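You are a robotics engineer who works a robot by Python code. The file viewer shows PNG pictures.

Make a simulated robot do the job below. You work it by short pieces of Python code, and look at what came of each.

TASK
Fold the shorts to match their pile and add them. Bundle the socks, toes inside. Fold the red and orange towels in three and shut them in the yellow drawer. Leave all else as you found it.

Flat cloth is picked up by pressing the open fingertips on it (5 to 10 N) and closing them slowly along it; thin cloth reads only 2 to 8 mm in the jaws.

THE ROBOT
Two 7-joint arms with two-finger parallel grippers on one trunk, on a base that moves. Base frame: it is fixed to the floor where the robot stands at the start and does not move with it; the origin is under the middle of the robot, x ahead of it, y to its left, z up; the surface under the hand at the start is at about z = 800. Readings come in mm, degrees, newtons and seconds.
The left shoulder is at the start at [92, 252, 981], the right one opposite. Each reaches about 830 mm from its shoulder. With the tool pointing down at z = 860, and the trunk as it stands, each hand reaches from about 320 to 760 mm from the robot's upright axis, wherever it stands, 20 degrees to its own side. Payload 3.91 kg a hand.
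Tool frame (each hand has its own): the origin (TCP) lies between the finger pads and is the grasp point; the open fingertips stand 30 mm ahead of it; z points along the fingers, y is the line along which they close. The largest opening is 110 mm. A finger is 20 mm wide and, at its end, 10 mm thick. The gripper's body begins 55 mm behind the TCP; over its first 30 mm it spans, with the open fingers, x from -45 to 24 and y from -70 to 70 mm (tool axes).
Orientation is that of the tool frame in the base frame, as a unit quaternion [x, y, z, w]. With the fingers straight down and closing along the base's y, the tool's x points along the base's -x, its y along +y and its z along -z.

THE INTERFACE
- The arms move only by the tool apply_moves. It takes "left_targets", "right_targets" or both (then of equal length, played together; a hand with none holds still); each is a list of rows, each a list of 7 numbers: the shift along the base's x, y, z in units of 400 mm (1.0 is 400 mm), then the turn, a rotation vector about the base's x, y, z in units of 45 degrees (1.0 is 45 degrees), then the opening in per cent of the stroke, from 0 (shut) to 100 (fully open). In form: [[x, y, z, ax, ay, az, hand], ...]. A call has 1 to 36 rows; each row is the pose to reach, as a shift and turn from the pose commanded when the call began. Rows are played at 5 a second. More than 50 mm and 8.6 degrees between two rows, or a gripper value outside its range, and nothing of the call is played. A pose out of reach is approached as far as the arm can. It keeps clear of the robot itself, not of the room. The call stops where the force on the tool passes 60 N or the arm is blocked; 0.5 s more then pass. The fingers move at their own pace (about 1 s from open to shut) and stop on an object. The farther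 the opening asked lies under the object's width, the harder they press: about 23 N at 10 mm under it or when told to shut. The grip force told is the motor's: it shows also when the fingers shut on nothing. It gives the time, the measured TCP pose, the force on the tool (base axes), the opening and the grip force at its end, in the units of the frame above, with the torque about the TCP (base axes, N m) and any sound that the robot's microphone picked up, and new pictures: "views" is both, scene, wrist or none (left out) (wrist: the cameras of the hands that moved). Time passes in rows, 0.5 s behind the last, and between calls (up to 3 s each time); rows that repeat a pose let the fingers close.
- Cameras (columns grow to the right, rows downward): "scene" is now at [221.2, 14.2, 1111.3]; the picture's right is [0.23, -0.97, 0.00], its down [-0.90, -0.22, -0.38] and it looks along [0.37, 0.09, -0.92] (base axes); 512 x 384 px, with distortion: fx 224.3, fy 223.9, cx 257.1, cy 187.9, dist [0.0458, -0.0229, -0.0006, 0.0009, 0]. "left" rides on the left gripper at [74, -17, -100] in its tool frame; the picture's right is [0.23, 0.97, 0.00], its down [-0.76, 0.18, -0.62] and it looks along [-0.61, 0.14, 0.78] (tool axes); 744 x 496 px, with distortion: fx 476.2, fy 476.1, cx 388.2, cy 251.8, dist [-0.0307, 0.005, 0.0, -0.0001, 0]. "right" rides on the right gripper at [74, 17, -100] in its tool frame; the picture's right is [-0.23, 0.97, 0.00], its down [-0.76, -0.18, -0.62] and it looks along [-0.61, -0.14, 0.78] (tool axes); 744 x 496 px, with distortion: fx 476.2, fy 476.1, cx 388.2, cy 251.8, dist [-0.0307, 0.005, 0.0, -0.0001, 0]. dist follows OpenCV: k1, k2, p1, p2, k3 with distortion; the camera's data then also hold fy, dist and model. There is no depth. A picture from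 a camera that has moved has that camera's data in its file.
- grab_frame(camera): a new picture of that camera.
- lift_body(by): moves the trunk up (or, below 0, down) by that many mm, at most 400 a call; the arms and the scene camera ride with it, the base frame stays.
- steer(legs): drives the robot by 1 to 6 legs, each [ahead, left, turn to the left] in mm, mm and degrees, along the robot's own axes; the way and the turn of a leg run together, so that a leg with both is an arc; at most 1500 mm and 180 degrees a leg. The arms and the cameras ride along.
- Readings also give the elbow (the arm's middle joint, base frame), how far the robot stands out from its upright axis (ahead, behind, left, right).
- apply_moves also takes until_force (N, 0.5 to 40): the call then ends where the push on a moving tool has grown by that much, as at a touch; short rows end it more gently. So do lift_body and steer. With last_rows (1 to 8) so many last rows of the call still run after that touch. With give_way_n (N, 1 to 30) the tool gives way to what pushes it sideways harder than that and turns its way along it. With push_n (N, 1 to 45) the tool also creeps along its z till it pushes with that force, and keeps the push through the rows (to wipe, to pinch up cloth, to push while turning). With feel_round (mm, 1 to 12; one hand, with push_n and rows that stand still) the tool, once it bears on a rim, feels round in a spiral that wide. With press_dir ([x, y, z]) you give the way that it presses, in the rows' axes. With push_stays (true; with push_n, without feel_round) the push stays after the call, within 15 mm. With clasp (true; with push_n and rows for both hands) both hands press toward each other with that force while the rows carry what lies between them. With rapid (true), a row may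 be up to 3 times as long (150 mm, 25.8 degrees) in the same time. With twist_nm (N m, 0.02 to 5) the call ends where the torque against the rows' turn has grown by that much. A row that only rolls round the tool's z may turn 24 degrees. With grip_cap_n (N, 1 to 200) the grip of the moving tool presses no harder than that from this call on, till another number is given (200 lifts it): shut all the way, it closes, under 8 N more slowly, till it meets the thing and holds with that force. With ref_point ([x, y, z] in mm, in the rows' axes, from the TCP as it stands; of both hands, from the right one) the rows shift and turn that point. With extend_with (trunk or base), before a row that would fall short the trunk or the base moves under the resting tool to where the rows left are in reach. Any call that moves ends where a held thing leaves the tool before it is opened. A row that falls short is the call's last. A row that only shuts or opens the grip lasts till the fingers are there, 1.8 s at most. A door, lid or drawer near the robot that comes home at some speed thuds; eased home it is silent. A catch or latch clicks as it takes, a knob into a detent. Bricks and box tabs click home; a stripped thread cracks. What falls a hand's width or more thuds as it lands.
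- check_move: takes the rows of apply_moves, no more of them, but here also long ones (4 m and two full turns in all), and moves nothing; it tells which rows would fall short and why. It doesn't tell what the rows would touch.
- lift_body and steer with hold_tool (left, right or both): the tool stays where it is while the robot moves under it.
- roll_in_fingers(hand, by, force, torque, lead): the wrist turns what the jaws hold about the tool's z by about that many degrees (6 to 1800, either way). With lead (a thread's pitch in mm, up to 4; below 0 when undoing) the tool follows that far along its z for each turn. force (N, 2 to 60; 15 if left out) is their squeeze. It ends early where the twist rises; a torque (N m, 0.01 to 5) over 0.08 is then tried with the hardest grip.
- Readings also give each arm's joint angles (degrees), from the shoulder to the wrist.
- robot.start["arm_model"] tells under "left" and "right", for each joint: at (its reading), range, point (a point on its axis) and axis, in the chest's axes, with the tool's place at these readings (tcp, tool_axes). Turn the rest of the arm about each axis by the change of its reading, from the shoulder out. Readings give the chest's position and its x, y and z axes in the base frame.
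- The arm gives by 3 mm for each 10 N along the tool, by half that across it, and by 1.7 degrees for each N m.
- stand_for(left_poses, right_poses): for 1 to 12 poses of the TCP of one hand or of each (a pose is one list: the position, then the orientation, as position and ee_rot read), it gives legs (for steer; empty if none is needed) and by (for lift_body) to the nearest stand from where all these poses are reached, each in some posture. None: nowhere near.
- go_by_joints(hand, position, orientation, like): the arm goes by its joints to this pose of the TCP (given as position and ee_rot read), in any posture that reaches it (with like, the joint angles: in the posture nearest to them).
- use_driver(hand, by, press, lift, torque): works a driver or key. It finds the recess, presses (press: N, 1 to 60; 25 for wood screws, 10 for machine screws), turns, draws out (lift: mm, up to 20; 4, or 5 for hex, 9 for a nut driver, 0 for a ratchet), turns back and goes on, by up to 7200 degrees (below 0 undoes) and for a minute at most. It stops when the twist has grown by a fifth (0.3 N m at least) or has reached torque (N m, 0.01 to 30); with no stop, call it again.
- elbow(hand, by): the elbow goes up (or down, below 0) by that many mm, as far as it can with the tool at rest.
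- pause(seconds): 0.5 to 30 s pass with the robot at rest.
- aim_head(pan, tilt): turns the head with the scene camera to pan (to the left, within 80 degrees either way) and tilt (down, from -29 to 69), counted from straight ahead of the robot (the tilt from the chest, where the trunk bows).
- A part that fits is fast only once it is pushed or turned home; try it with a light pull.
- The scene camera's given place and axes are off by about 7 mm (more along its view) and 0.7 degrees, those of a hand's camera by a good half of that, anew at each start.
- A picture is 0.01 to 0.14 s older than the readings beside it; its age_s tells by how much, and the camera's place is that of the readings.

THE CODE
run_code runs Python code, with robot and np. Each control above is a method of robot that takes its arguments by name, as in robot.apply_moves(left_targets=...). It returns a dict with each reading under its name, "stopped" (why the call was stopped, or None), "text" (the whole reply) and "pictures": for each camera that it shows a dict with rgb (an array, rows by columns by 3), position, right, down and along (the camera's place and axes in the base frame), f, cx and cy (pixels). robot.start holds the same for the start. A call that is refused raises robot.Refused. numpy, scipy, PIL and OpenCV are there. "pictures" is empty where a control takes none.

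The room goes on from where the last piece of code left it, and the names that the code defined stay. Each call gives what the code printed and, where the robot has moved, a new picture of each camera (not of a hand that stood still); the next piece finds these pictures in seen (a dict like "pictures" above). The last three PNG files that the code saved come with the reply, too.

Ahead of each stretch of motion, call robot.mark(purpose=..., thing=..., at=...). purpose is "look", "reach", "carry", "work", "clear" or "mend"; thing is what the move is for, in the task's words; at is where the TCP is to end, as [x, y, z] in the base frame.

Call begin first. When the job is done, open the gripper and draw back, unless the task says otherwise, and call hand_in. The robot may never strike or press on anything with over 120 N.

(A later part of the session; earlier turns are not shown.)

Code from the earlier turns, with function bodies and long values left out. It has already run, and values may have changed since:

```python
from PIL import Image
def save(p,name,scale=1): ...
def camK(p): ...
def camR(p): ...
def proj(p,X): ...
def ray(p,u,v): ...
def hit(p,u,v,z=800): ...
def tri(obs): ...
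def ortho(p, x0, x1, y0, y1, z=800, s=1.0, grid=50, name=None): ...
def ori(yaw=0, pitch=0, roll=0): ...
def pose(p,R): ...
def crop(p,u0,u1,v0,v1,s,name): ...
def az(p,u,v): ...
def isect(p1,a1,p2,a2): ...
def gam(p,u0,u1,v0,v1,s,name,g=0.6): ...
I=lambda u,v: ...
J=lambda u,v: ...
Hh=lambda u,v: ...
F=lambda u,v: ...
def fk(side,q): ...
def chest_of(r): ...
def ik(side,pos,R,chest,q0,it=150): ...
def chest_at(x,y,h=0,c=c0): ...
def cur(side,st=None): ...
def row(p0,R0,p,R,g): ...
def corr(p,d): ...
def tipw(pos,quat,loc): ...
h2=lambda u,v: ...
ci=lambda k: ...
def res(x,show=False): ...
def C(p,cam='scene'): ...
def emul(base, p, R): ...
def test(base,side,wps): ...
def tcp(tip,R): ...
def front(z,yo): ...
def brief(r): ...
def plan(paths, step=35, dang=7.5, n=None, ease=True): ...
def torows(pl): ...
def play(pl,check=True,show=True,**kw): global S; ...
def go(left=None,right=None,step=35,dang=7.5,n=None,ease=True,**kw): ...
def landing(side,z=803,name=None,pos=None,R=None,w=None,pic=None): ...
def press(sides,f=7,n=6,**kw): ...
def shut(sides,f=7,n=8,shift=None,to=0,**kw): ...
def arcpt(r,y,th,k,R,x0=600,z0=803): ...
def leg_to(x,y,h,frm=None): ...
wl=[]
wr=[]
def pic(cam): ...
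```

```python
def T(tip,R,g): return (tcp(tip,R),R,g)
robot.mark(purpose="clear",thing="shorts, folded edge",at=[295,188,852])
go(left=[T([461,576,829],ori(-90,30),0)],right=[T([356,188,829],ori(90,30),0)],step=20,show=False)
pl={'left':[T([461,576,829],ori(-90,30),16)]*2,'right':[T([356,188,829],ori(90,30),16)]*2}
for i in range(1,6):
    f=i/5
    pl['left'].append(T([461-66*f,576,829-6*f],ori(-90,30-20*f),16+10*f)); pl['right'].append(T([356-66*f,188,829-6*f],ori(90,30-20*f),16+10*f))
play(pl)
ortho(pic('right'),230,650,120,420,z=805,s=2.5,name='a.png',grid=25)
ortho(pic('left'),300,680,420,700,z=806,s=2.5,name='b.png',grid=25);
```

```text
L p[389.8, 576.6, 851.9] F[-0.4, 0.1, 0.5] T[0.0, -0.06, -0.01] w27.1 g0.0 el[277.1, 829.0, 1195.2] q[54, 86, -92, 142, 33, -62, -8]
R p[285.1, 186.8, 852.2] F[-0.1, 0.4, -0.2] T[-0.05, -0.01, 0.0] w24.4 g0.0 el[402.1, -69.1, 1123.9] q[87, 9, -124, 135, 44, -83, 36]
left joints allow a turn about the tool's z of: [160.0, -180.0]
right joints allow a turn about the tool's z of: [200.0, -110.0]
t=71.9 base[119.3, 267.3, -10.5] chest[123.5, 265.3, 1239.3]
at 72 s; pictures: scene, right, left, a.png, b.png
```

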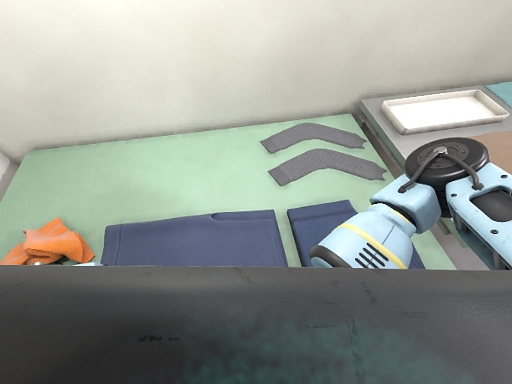

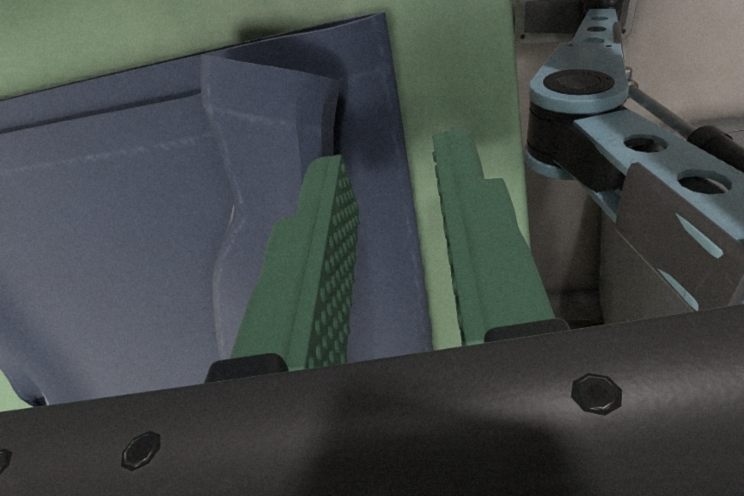

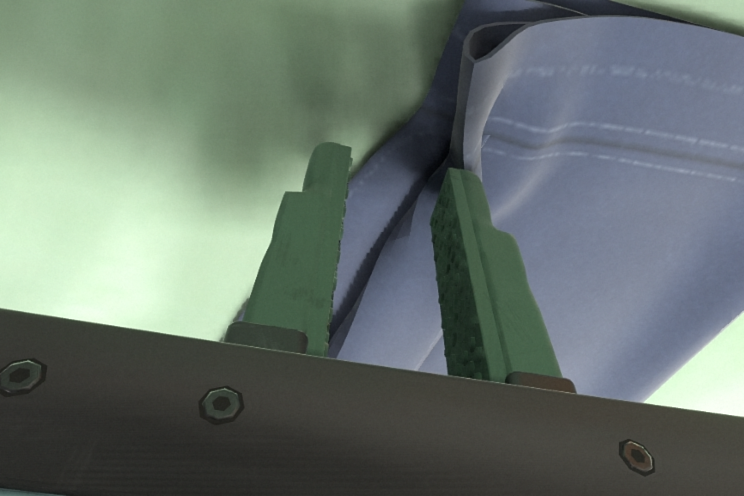

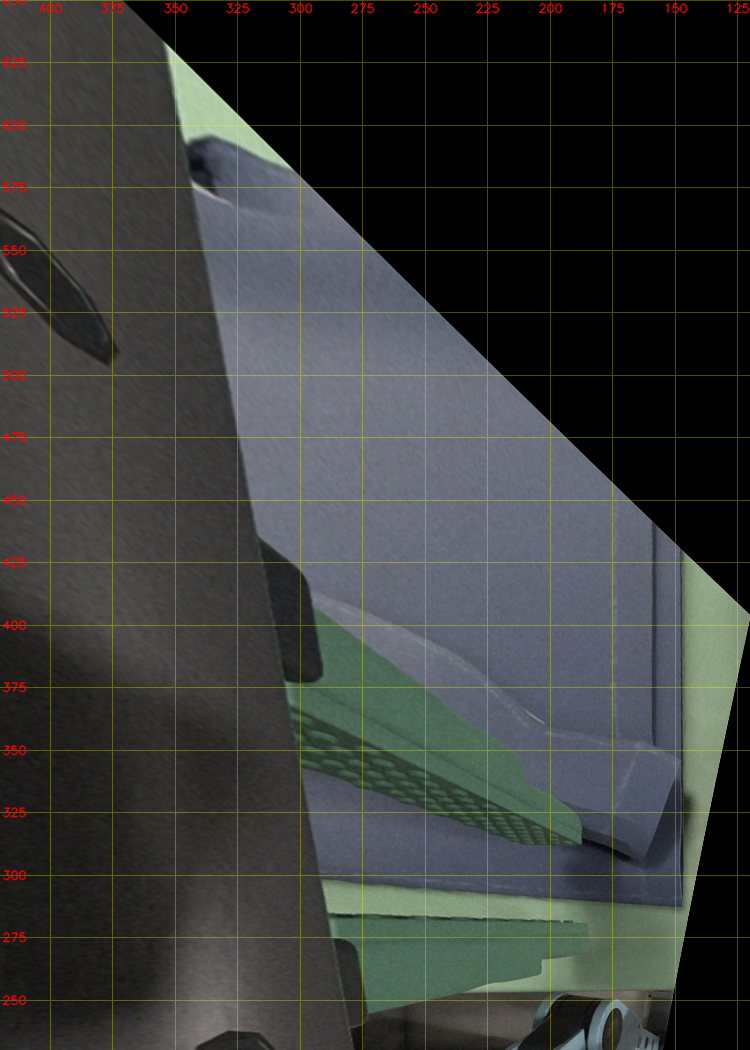

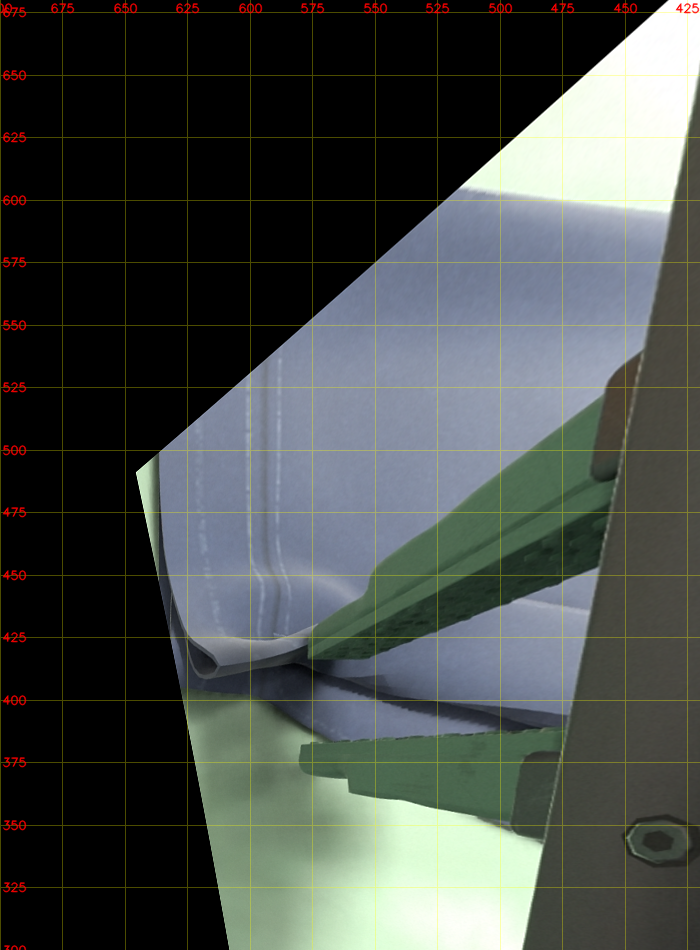

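```python
robot.mark(purpose="mend",thing="shorts, doubled edge",at=[285,285,845])
Rl=ori(-90,-15);Rr=ori(90,-15)
go(left=[T([405,565,858],ori(-90,5),14),T([470,500,852],ori(-90,-10),3),T([482,485,814],Rl,0)],
   right=[T([310,200,856],ori(90,5),14),T([425,272,852],ori(90,-10),3),T([440,285,814],Rr,0)],step=35,show=False)
go(left=[T([455,485,811],Rl,0),T([385,485,812],Rl,0),T([335,485,818],Rl,0)],
   right=[T([410,285,811],Rr,0),T([335,285,812],Rr,0),T([280,285,818],Rr,0)],step=20)
ortho(pic('right'),230,650,120,520,z=805,s=2.5,name='a.png',grid=25)
ortho(pic('left'),230,680,300,700,z=806,s=2.5,name='b.png',grid=25);
```

```text
L p[341.9, 485.1, 846.7] F[0.4, 0.1, 0.6] T[0.0, 0.03, 0.0] w0.0 g18.2 el[354.0, 777.1, 1123.1] q[61, 66, -92, 138, 62, -77, -7]
R p[288.1, 285.0, 847.4] F[0.0, 0.2, -0.4] T[-0.04, 0.02, 0.01] w0.0 g17.7 el[408.9, -3.9, 1111.0] q[84, -2, -113, 110, 78, -73, 16]
left joints allow a turn about the tool's z of: [170.0, -180.0]
right joints allow a turn about the tool's z of: [180.0, -190.0]
t=76.6 base[119.3, 267.4, -10.5] chest[124.1, 265.2, 1238.5]
at 77 s; pictures: scene, right, left, a.png, b.png
```

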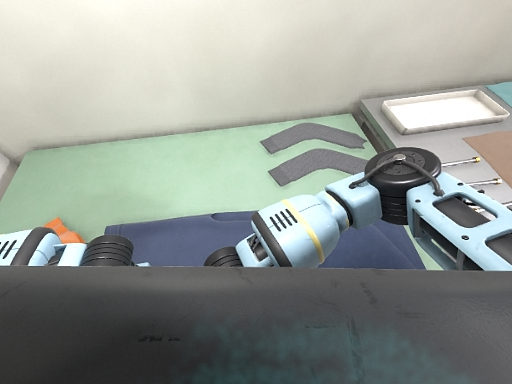

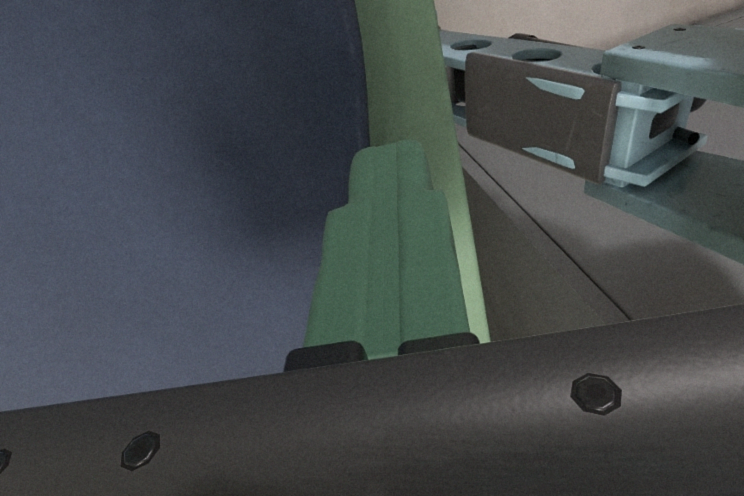

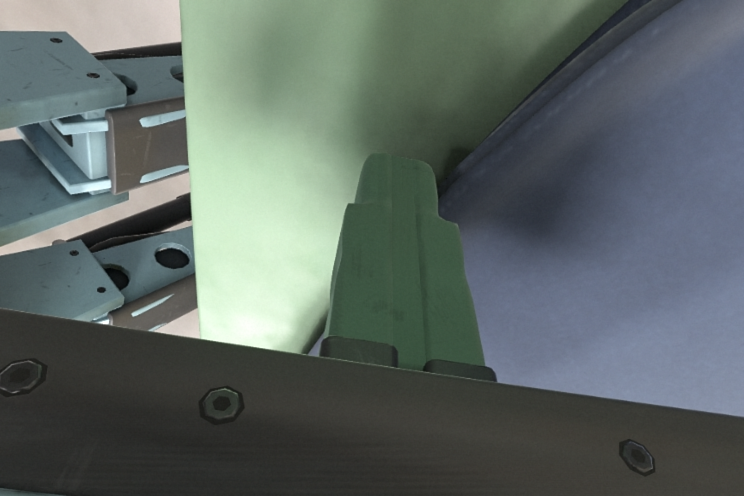

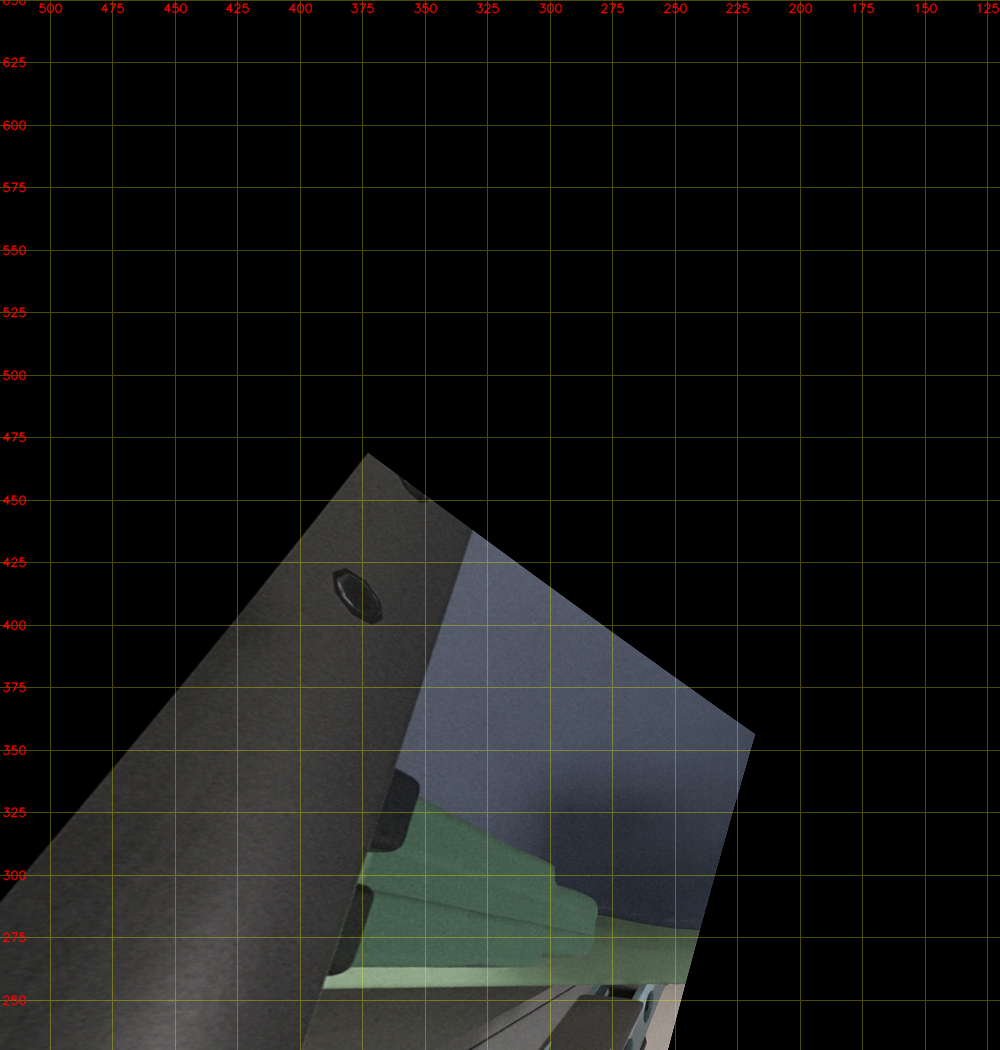

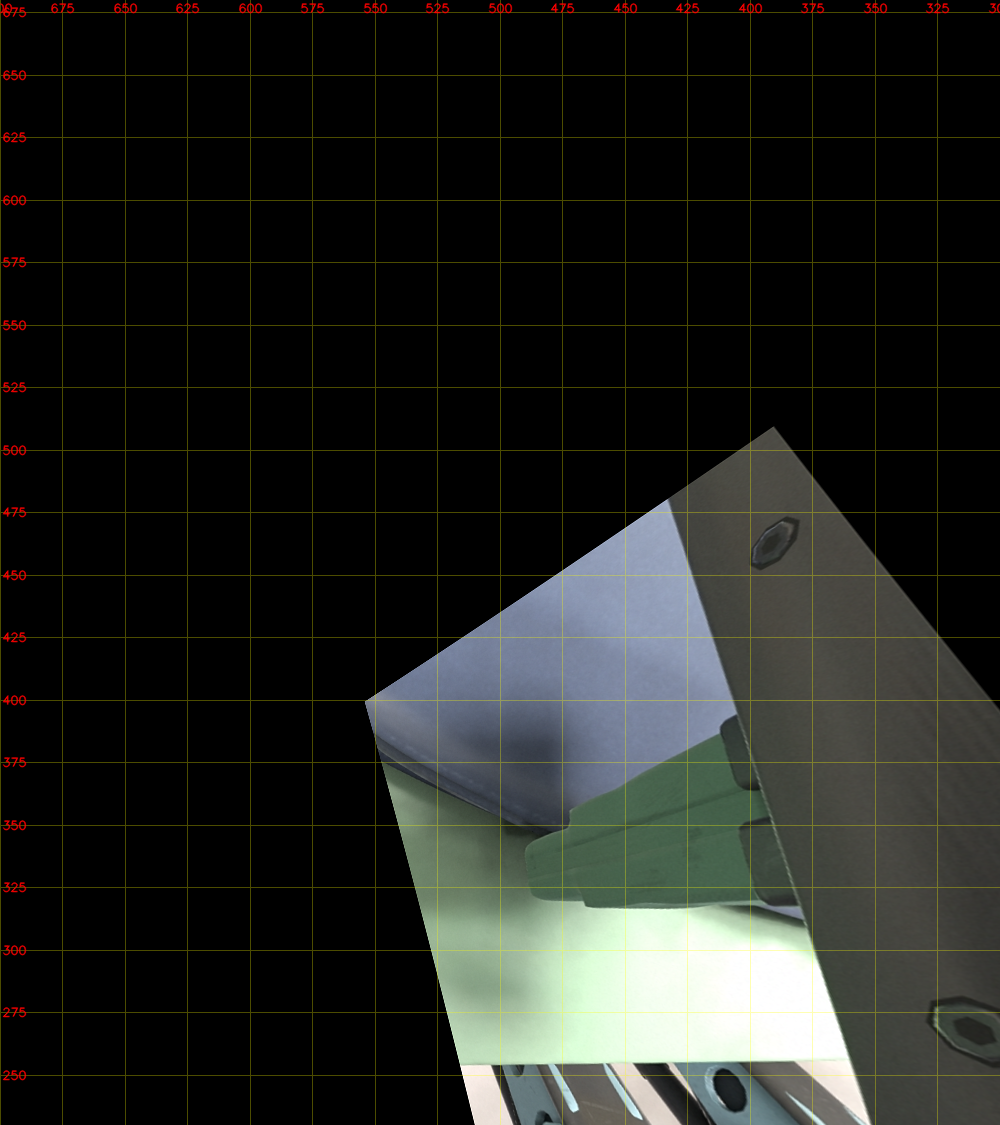

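```python
robot.mark(purpose="reach",thing="shorts, waistband",at=[492,606,875])
RW=ori(90,0,28)
pl=plan({'left':[T([365,500,870],ori(-75,-10),15),T([450,575,880],ori(-25,0),40),T([492,606,848],ori(0),48)],
 'right':[T([305,265,875],ori(90,-12,5),15),T([350,110,960],ori(90,0,18),40),T([385,-30,985],RW,60)]})
play(pl)
ortho(pic('right'),230,680,50,700,z=806,s=2,name='a.png',grid=25)
landing('left',806,'b.png',pic=robot.grab_frame(camera='left')['pictures']['left'])
ortho(pic('left'),380,680,480,720,z=808,s=3,name='c.png',grid=25);
```

```text
L p[492.4, 606.3, 878.3] F[-0.2, 0.2, 0.2] T[-0.02, -0.03, -0.01] w47.5 g0.1 el[304.9, 819.0, 1187.9] q[62, 82, -78, 122, 69, -69, 54]
R p[384.7, -44.3, 1011.8] F[0.1, 0.1, -0.5] T[0.0, 0.04, 0.01] w58.4 g0.1 el[141.0, -317.0, 1225.9] q[101, 77, -99, 130, 105, -64, -54]
left joints allow a turn about the tool's z of: [220.0, -110.0]
right joints allow a turn about the tool's z of: [220.0, -110.0]
t=80.3 base[119.3, 267.3, -10.5] chest[123.3, 265.3, 1239.4]
at 80 s; pictures: scene, right, left, a.png, b.png, c.png
```

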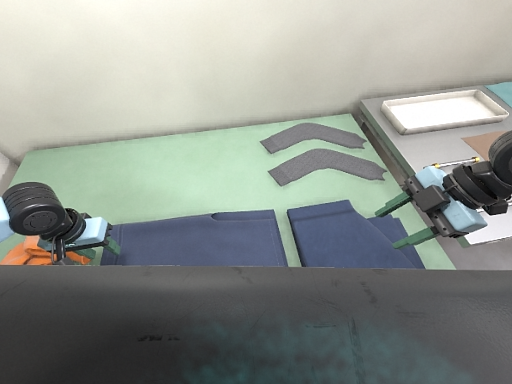

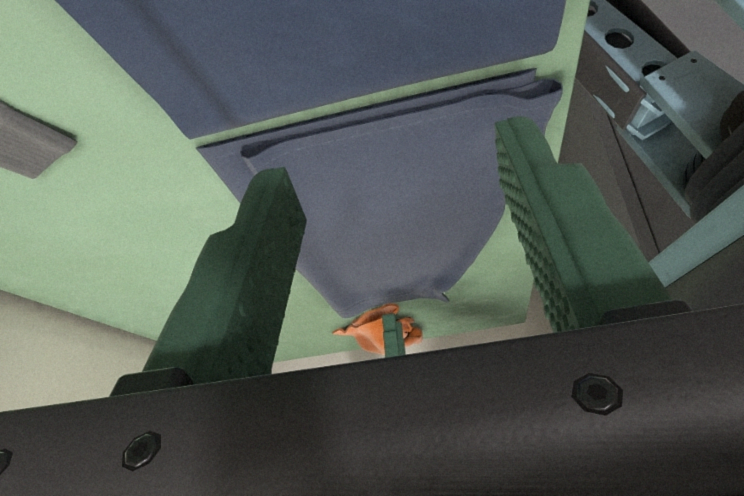

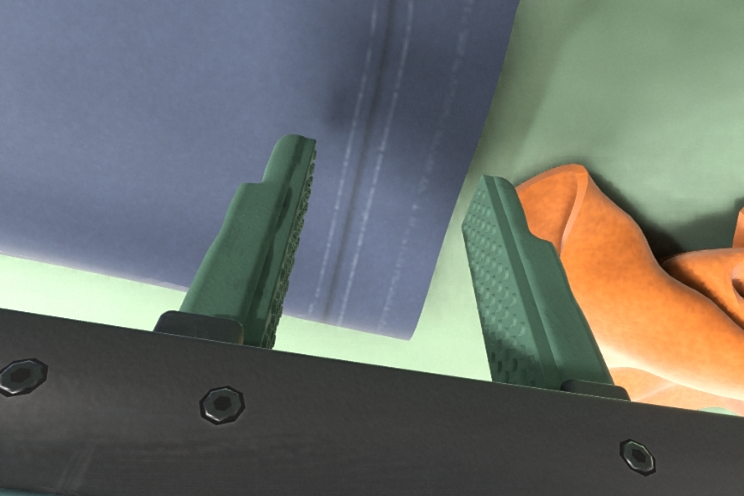

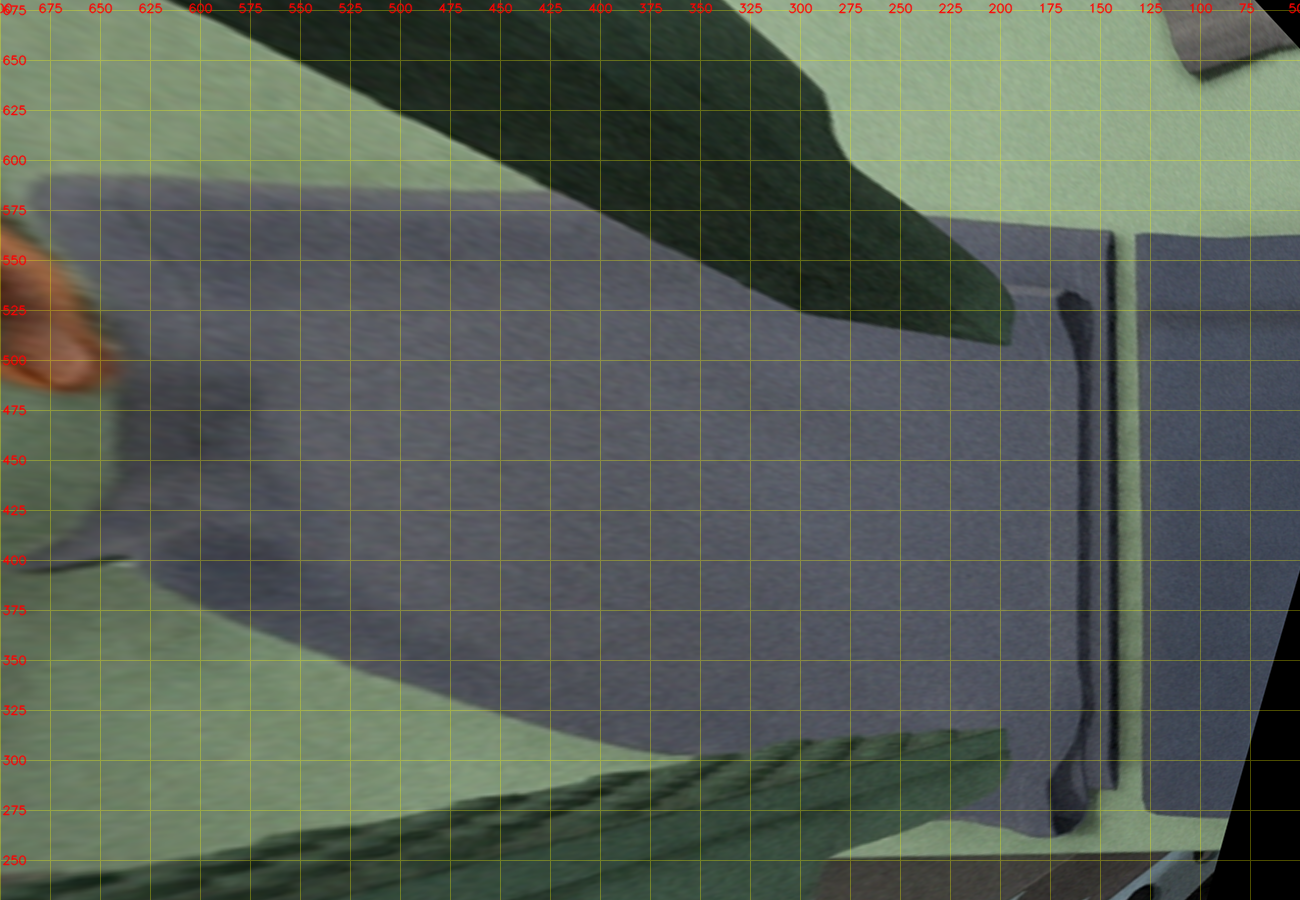

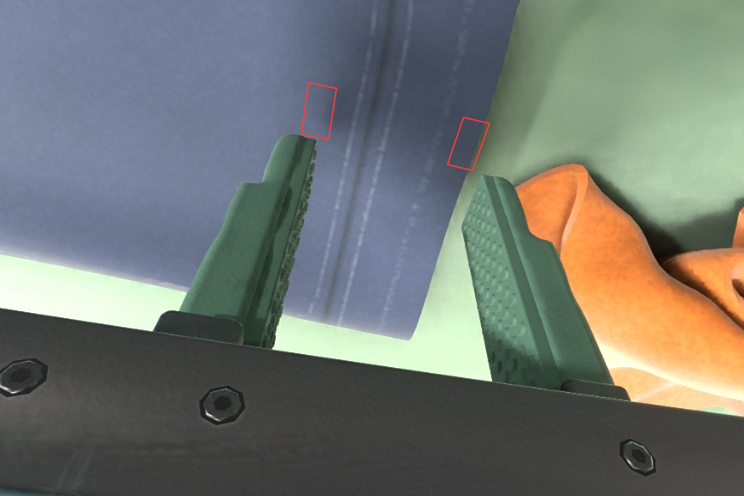

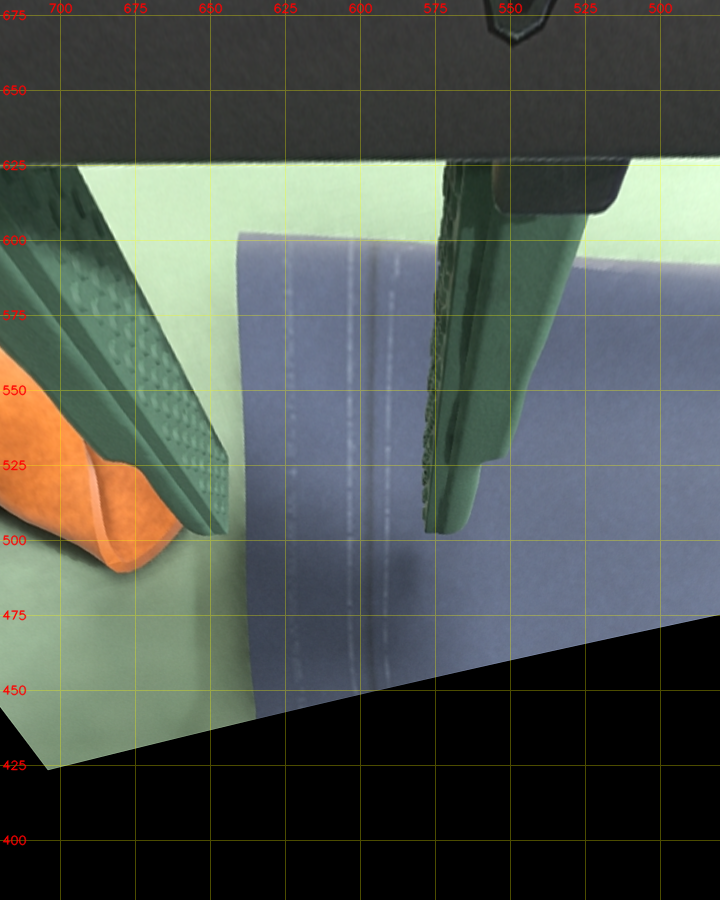

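```python
robot.mark(purpose="reach",thing="shorts, waistband",at=[490,583,835])
go(left=[([490,602,843],ori(0),52)],n=3,show=False)
press(['left'],f=8,n=5)
shut(['left'],f=8,shift={'left':[0,-18,0]});
```

```text
L p[490.4, 601.5, 836.2] F[-0.7, 0.4, 7.1] T[0.13, -0.01, 0.01] w50.4 g0.1 el[317.1, 811.0, 1172.0] q[62, 78, -84, 118, 64, -64, 56]
R p[384.2, -44.1, 1011.6] F[0.0, 0.2, -0.4] T[-0.03, 0.02, 0.0] w58.4 g0.1 el[141.9, -317.1, 1227.1] q[101, 77, -99, 130, 105, -64, -54]
left joints allow a turn about the tool's z of: [230.0, -110.0]
t=82.4 base[119.3, 267.4, -10.5] chest[122.3, 265.2, 1240.2]
L p[490.4, 583.3, 837.6] F[0.5, 1.6, 8.2] T[0.03, 0.01, 0.0] w11.5 g23.1 el[324.9, 806.1, 1165.1] q[62, 76, -84, 120, 62, -66, 59]
R p[384.3, -44.0, 1011.7] F[-0.1, 0.2, -0.5] T[-0.02, 0.0, 0.0] w58.4 g0.1 el[141.9, -317.1, 1227.1] q[101, 77, -99, 130, 105, -64, -54]
left joints allow a turn about the tool's z of: [230.0, -110.0]
t=84.6 base[119.3, 267.3, -10.5] chest[122.5, 265.2, 1240.1]
at 85 s; pictures: scene, left
```

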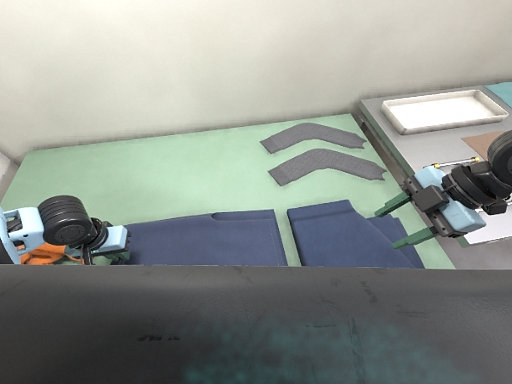

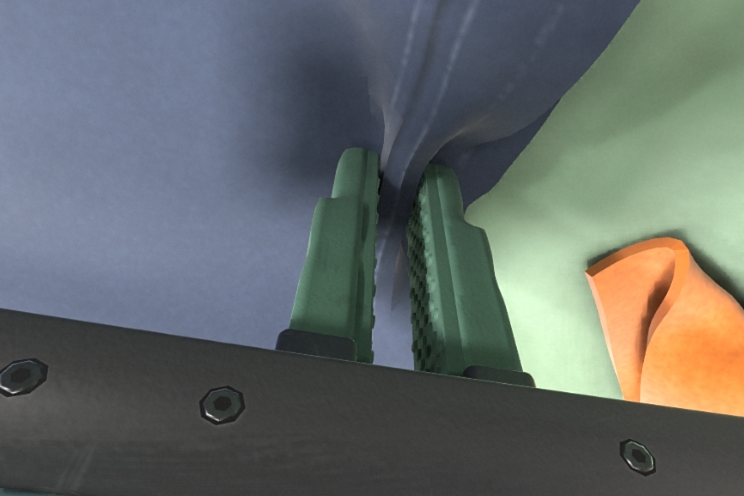

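```python
robot.mark(purpose="work",thing="shorts, fold waist over the legs",at=[489,440,1025])
go(left=[T([490,574,845],ori(0),0),T([490,530,920],ori(0,0,3),0),T([489,440,990],ori(0,0,10),0)],step=28)
Image.fromarray((255*(robot.grab_frame(camera='right')['pictures']['right']['rgb']/255)**.7).astype(np.uint8)).save('a.png')
```

```text
L p[488.2, 435.5, 1016.2] F[-0.4, 0.8, -0.5] T[-0.09, -0.04, -0.02] w10.9 g21.6 el[451.1, 708.1, 1183.1] q[89, 51, -80, 131, 82, -105, 89]
R p[384.5, -43.7, 1011.4] F[-0.1, 0.1, -0.1] T[-0.02, 0.0, 0.0] w58.4 g0.0 el[142.2, -317.0, 1226.0] q[101, 77, -99, 130, 105, -64, -54]
left joints allow a turn about the tool's z of: [260.0, -80.0]
t=87.3 base[119.3, 267.4, -10.5] chest[123.3, 265.5, 1239.4]
at 87 s; pictures: scene, left, a.png
```

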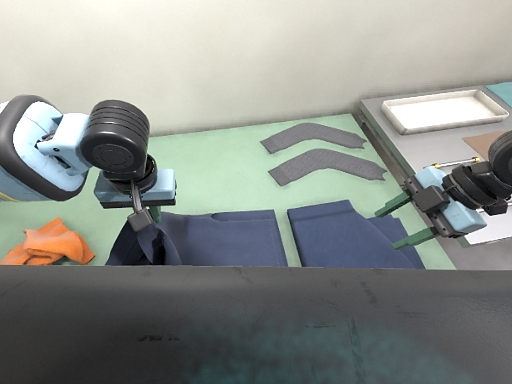

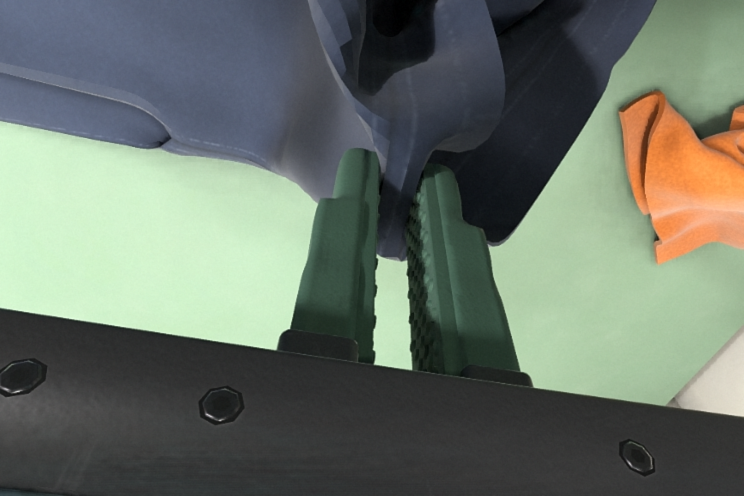

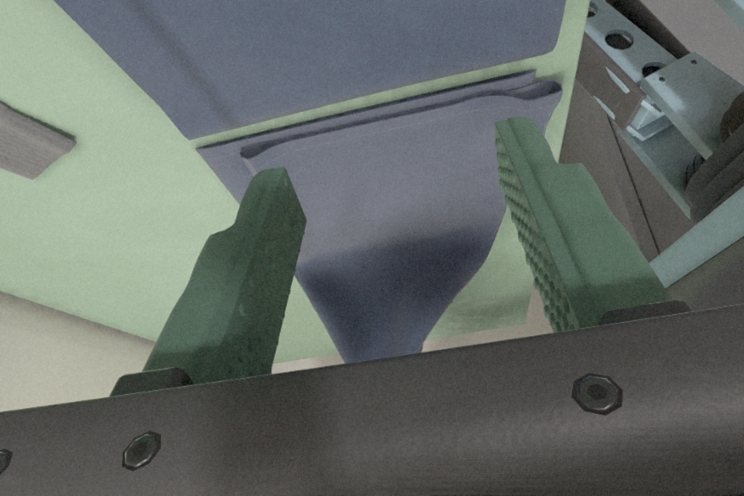

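```python
gam(seen['left'],250,744,0,300,3,'a.png',0.5)
gam(seen['scene'],70,230,160,275,8,'b.png',0.5)
r=robot.aim_head(pan=35,tilt=62); gam(r['pictures']['scene'],100,420,60,300,4,'c.png',0.55)
```

```text
at 90 s; pictures: scene, a.png, b.png, c.png
```

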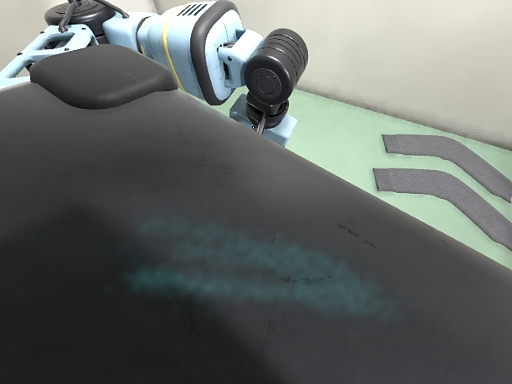

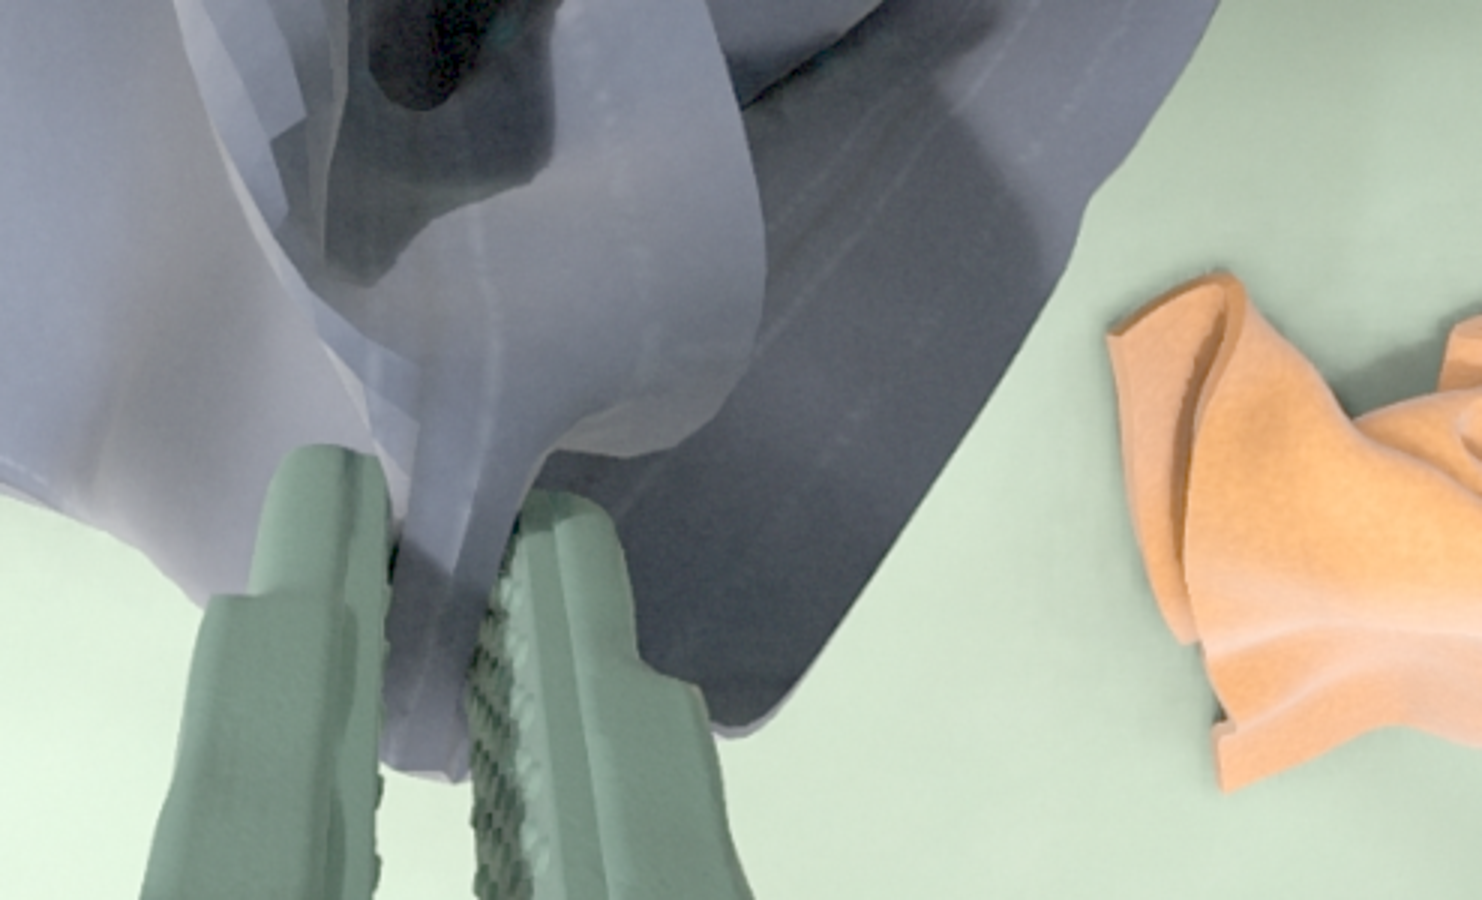

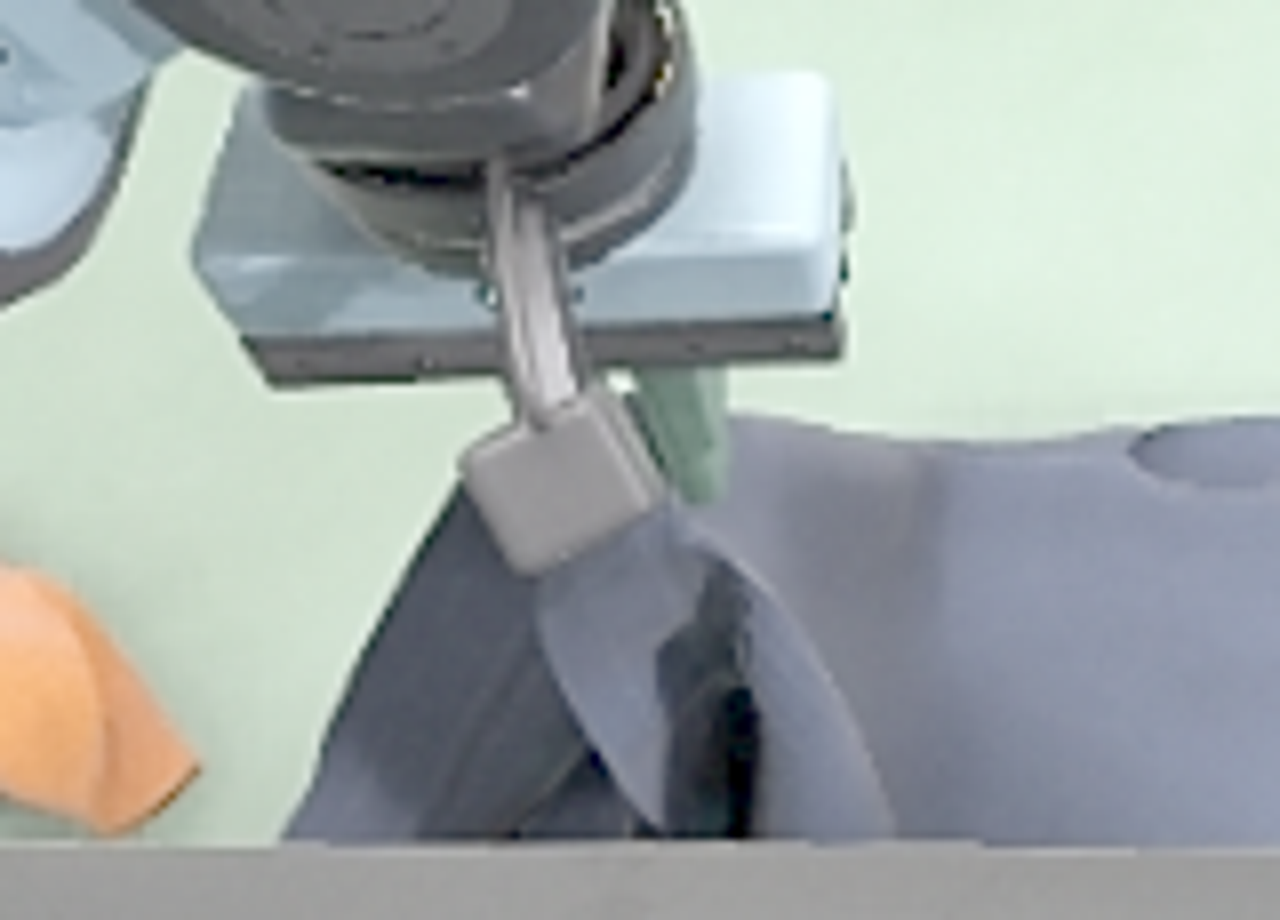

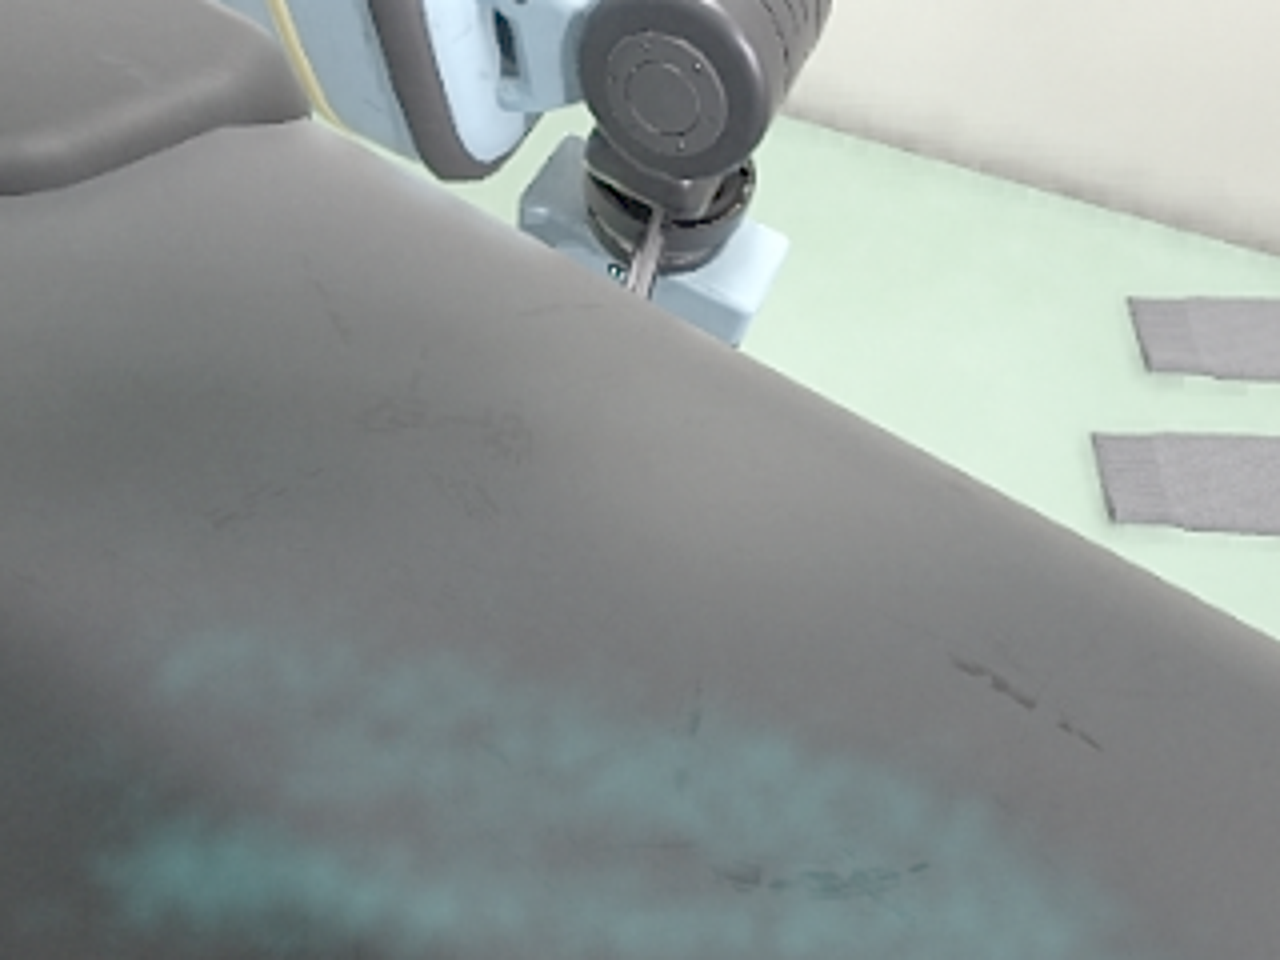

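```python
robot.aim_head(pan=0,tilt=50)
robot.mark(purpose="work",thing="shorts, fold waist over the legs",at=[488,255,990])
go(left=[T([489,350,1003],ori(0,0,20),0),T([489,270,970],ori(0,0,30),0)],step=28)
Image.fromarray((255*(robot.grab_frame(camera='right')['pictures']['right']['rgb']/255)**.6).astype(np.uint8)).save('a.png')
gam(robot.grab_frame(camera='scene')['pictures']['scene'],100,340,160,310,6,'b.png',0.5)
```

```text
L p[489.0, 254.8, 995.5] F[-0.5, 0.4, -0.9] T[0.03, -0.04, -0.03] w10.3 g20.2 el[515.0, 451.0, 1260.9] q[110, 5, -110, 97, 99, -100, 100]
R p[384.4, -43.6, 1011.2] F[0.1, 0.4, -0.4] T[-0.04, 0.03, 0.02] w58.4 g0.0 el[142.2, -317.0, 1226.0] q[101, 77, -99, 130, 105, -64, -54]
left joints allow a turn about the tool's z of: [270.0, -70.0]
t=93.8 base[119.3, 267.4, -10.5] chest[122.9, 265.7, 1239.9]
at 94 s; pictures: scene, left, a.png, b.png
```

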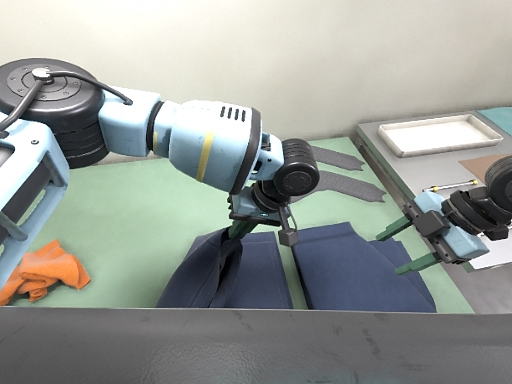

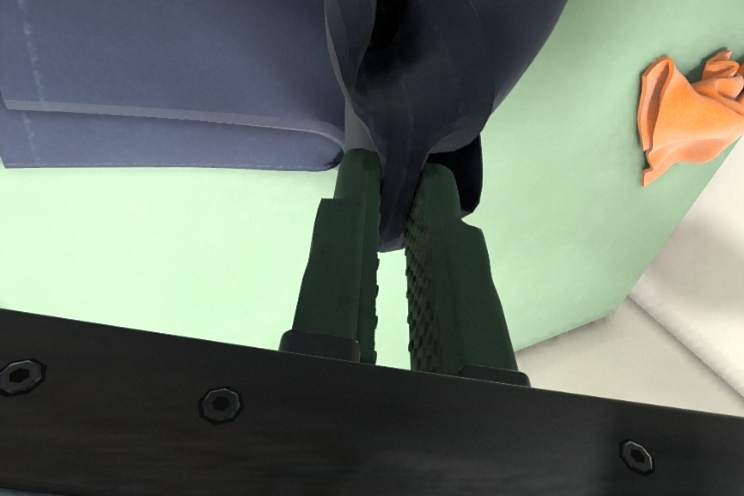

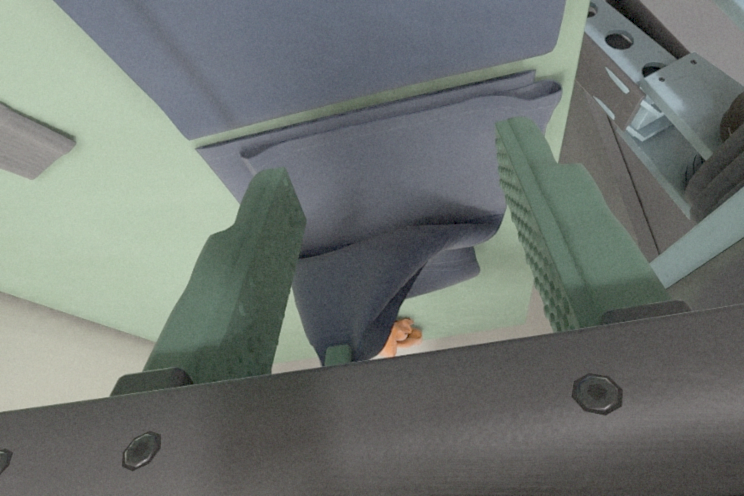

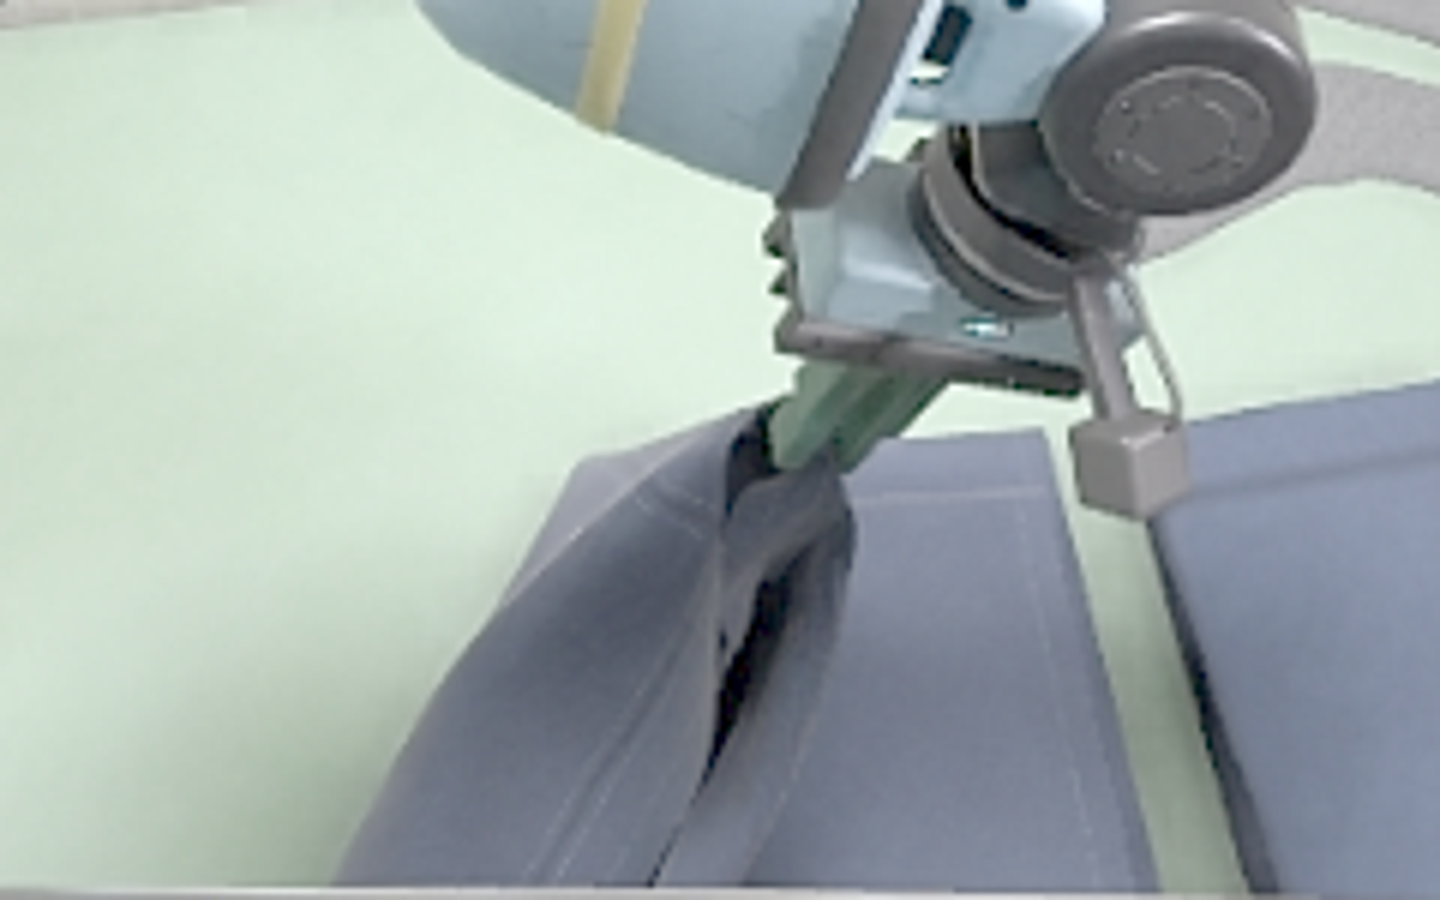

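```python
robot.mark(purpose="work",thing="shorts, fold waist over the legs",at=[489,160,872])
go(left=[T([489,215,920],ori(0,0,35),0),T([489,178,850],ori(0,0,38),0)],step=24)
Image.fromarray((255*(robot.grab_frame(camera='right')['pictures']['right']['rgb']/255)**.6).astype(np.uint8)).save('a.png')
gam(robot.grab_frame(camera='scene')['pictures']['scene'],100,340,160,310,6,'b.png',0.5)
ortho(pic('scene'),400,700,0,550,z=815,s=2,name='c.png',grid=50);
```

```text
Traceback (most recent call last):
  File "code41", line 3, in <module>
    go(left=[T([489,215,920],ori(0,0,35),0),T([489,178,850],ori(0,0,38),0)],step=24)
    ~~^^^^^^^^^^^^^^^^^^^^^^^^^^^^^^^^^^^^^^^^^^^^^^^^^^^^^^^^^^^^^^^^^^^^^^^^^^^^^^
  File "code24", line 51, in go
    return play(plan({s:w for s,w in(('left',left),('right',right)) if w},step,dang,n,ease),**kw)
  File "code24", line 43, in play
    if 'fall short' in t: raise RuntimeError(t)
                          ^^^^^^^^^^^^^^^^^^^^^
RuntimeError: left hand would fall short: row 9 (row 9: the arm would meet the robot's body; short by 10.0 mm and 0.0 degrees; another posture of the arm reaches the last pose; with extend_with the robot looks for a place from which the rows are in reach)
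at 94 s; pictures: scene
```

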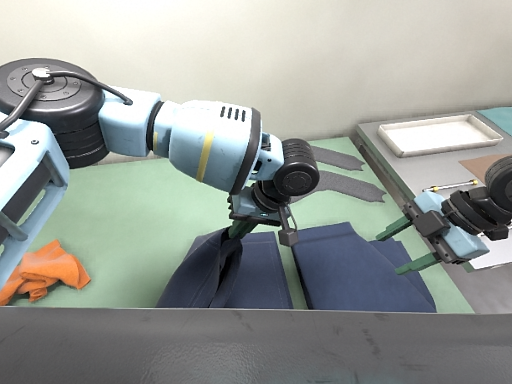

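```python
def chk(left=None,right=None,**kw):
    return robot.check_move(**torows(plan({s:w for s,w in(('left',left),('right',right)) if w},**kw)))['text'][:220]
for ro in (38,32,26):
    L=[T([489,215,920],ori(0,0,min(35,ro)),0),T([489,178,850],ori(0,0,ro),0)]
    print(ro,chk(left=L,step=24))
    print('  with R away',chk(left=L,right=[T([370,-80,990],RW,60),T([360,-110,990],RW,60)],step=24))
```

```text
38 left hand would fall short: row 9 (row 9: the arm would meet the robot's body; short by 10.0 mm and 0.0 degrees; another posture of the arm reaches the last pose; with extend_with the robot looks for a place from which t
  with R away left hand would fall short: row 9 (row 9: the arm would meet the robot's body; short by 10.0 mm and 0.0 degrees; another posture of the arm reaches the last pose; with extend_with the robot looks for a place from which t
32 every row is in reach
  with R away every row is in reach
26 every row is in reach
  with R away every row is in reach
at 94 s; pictures: scene
```

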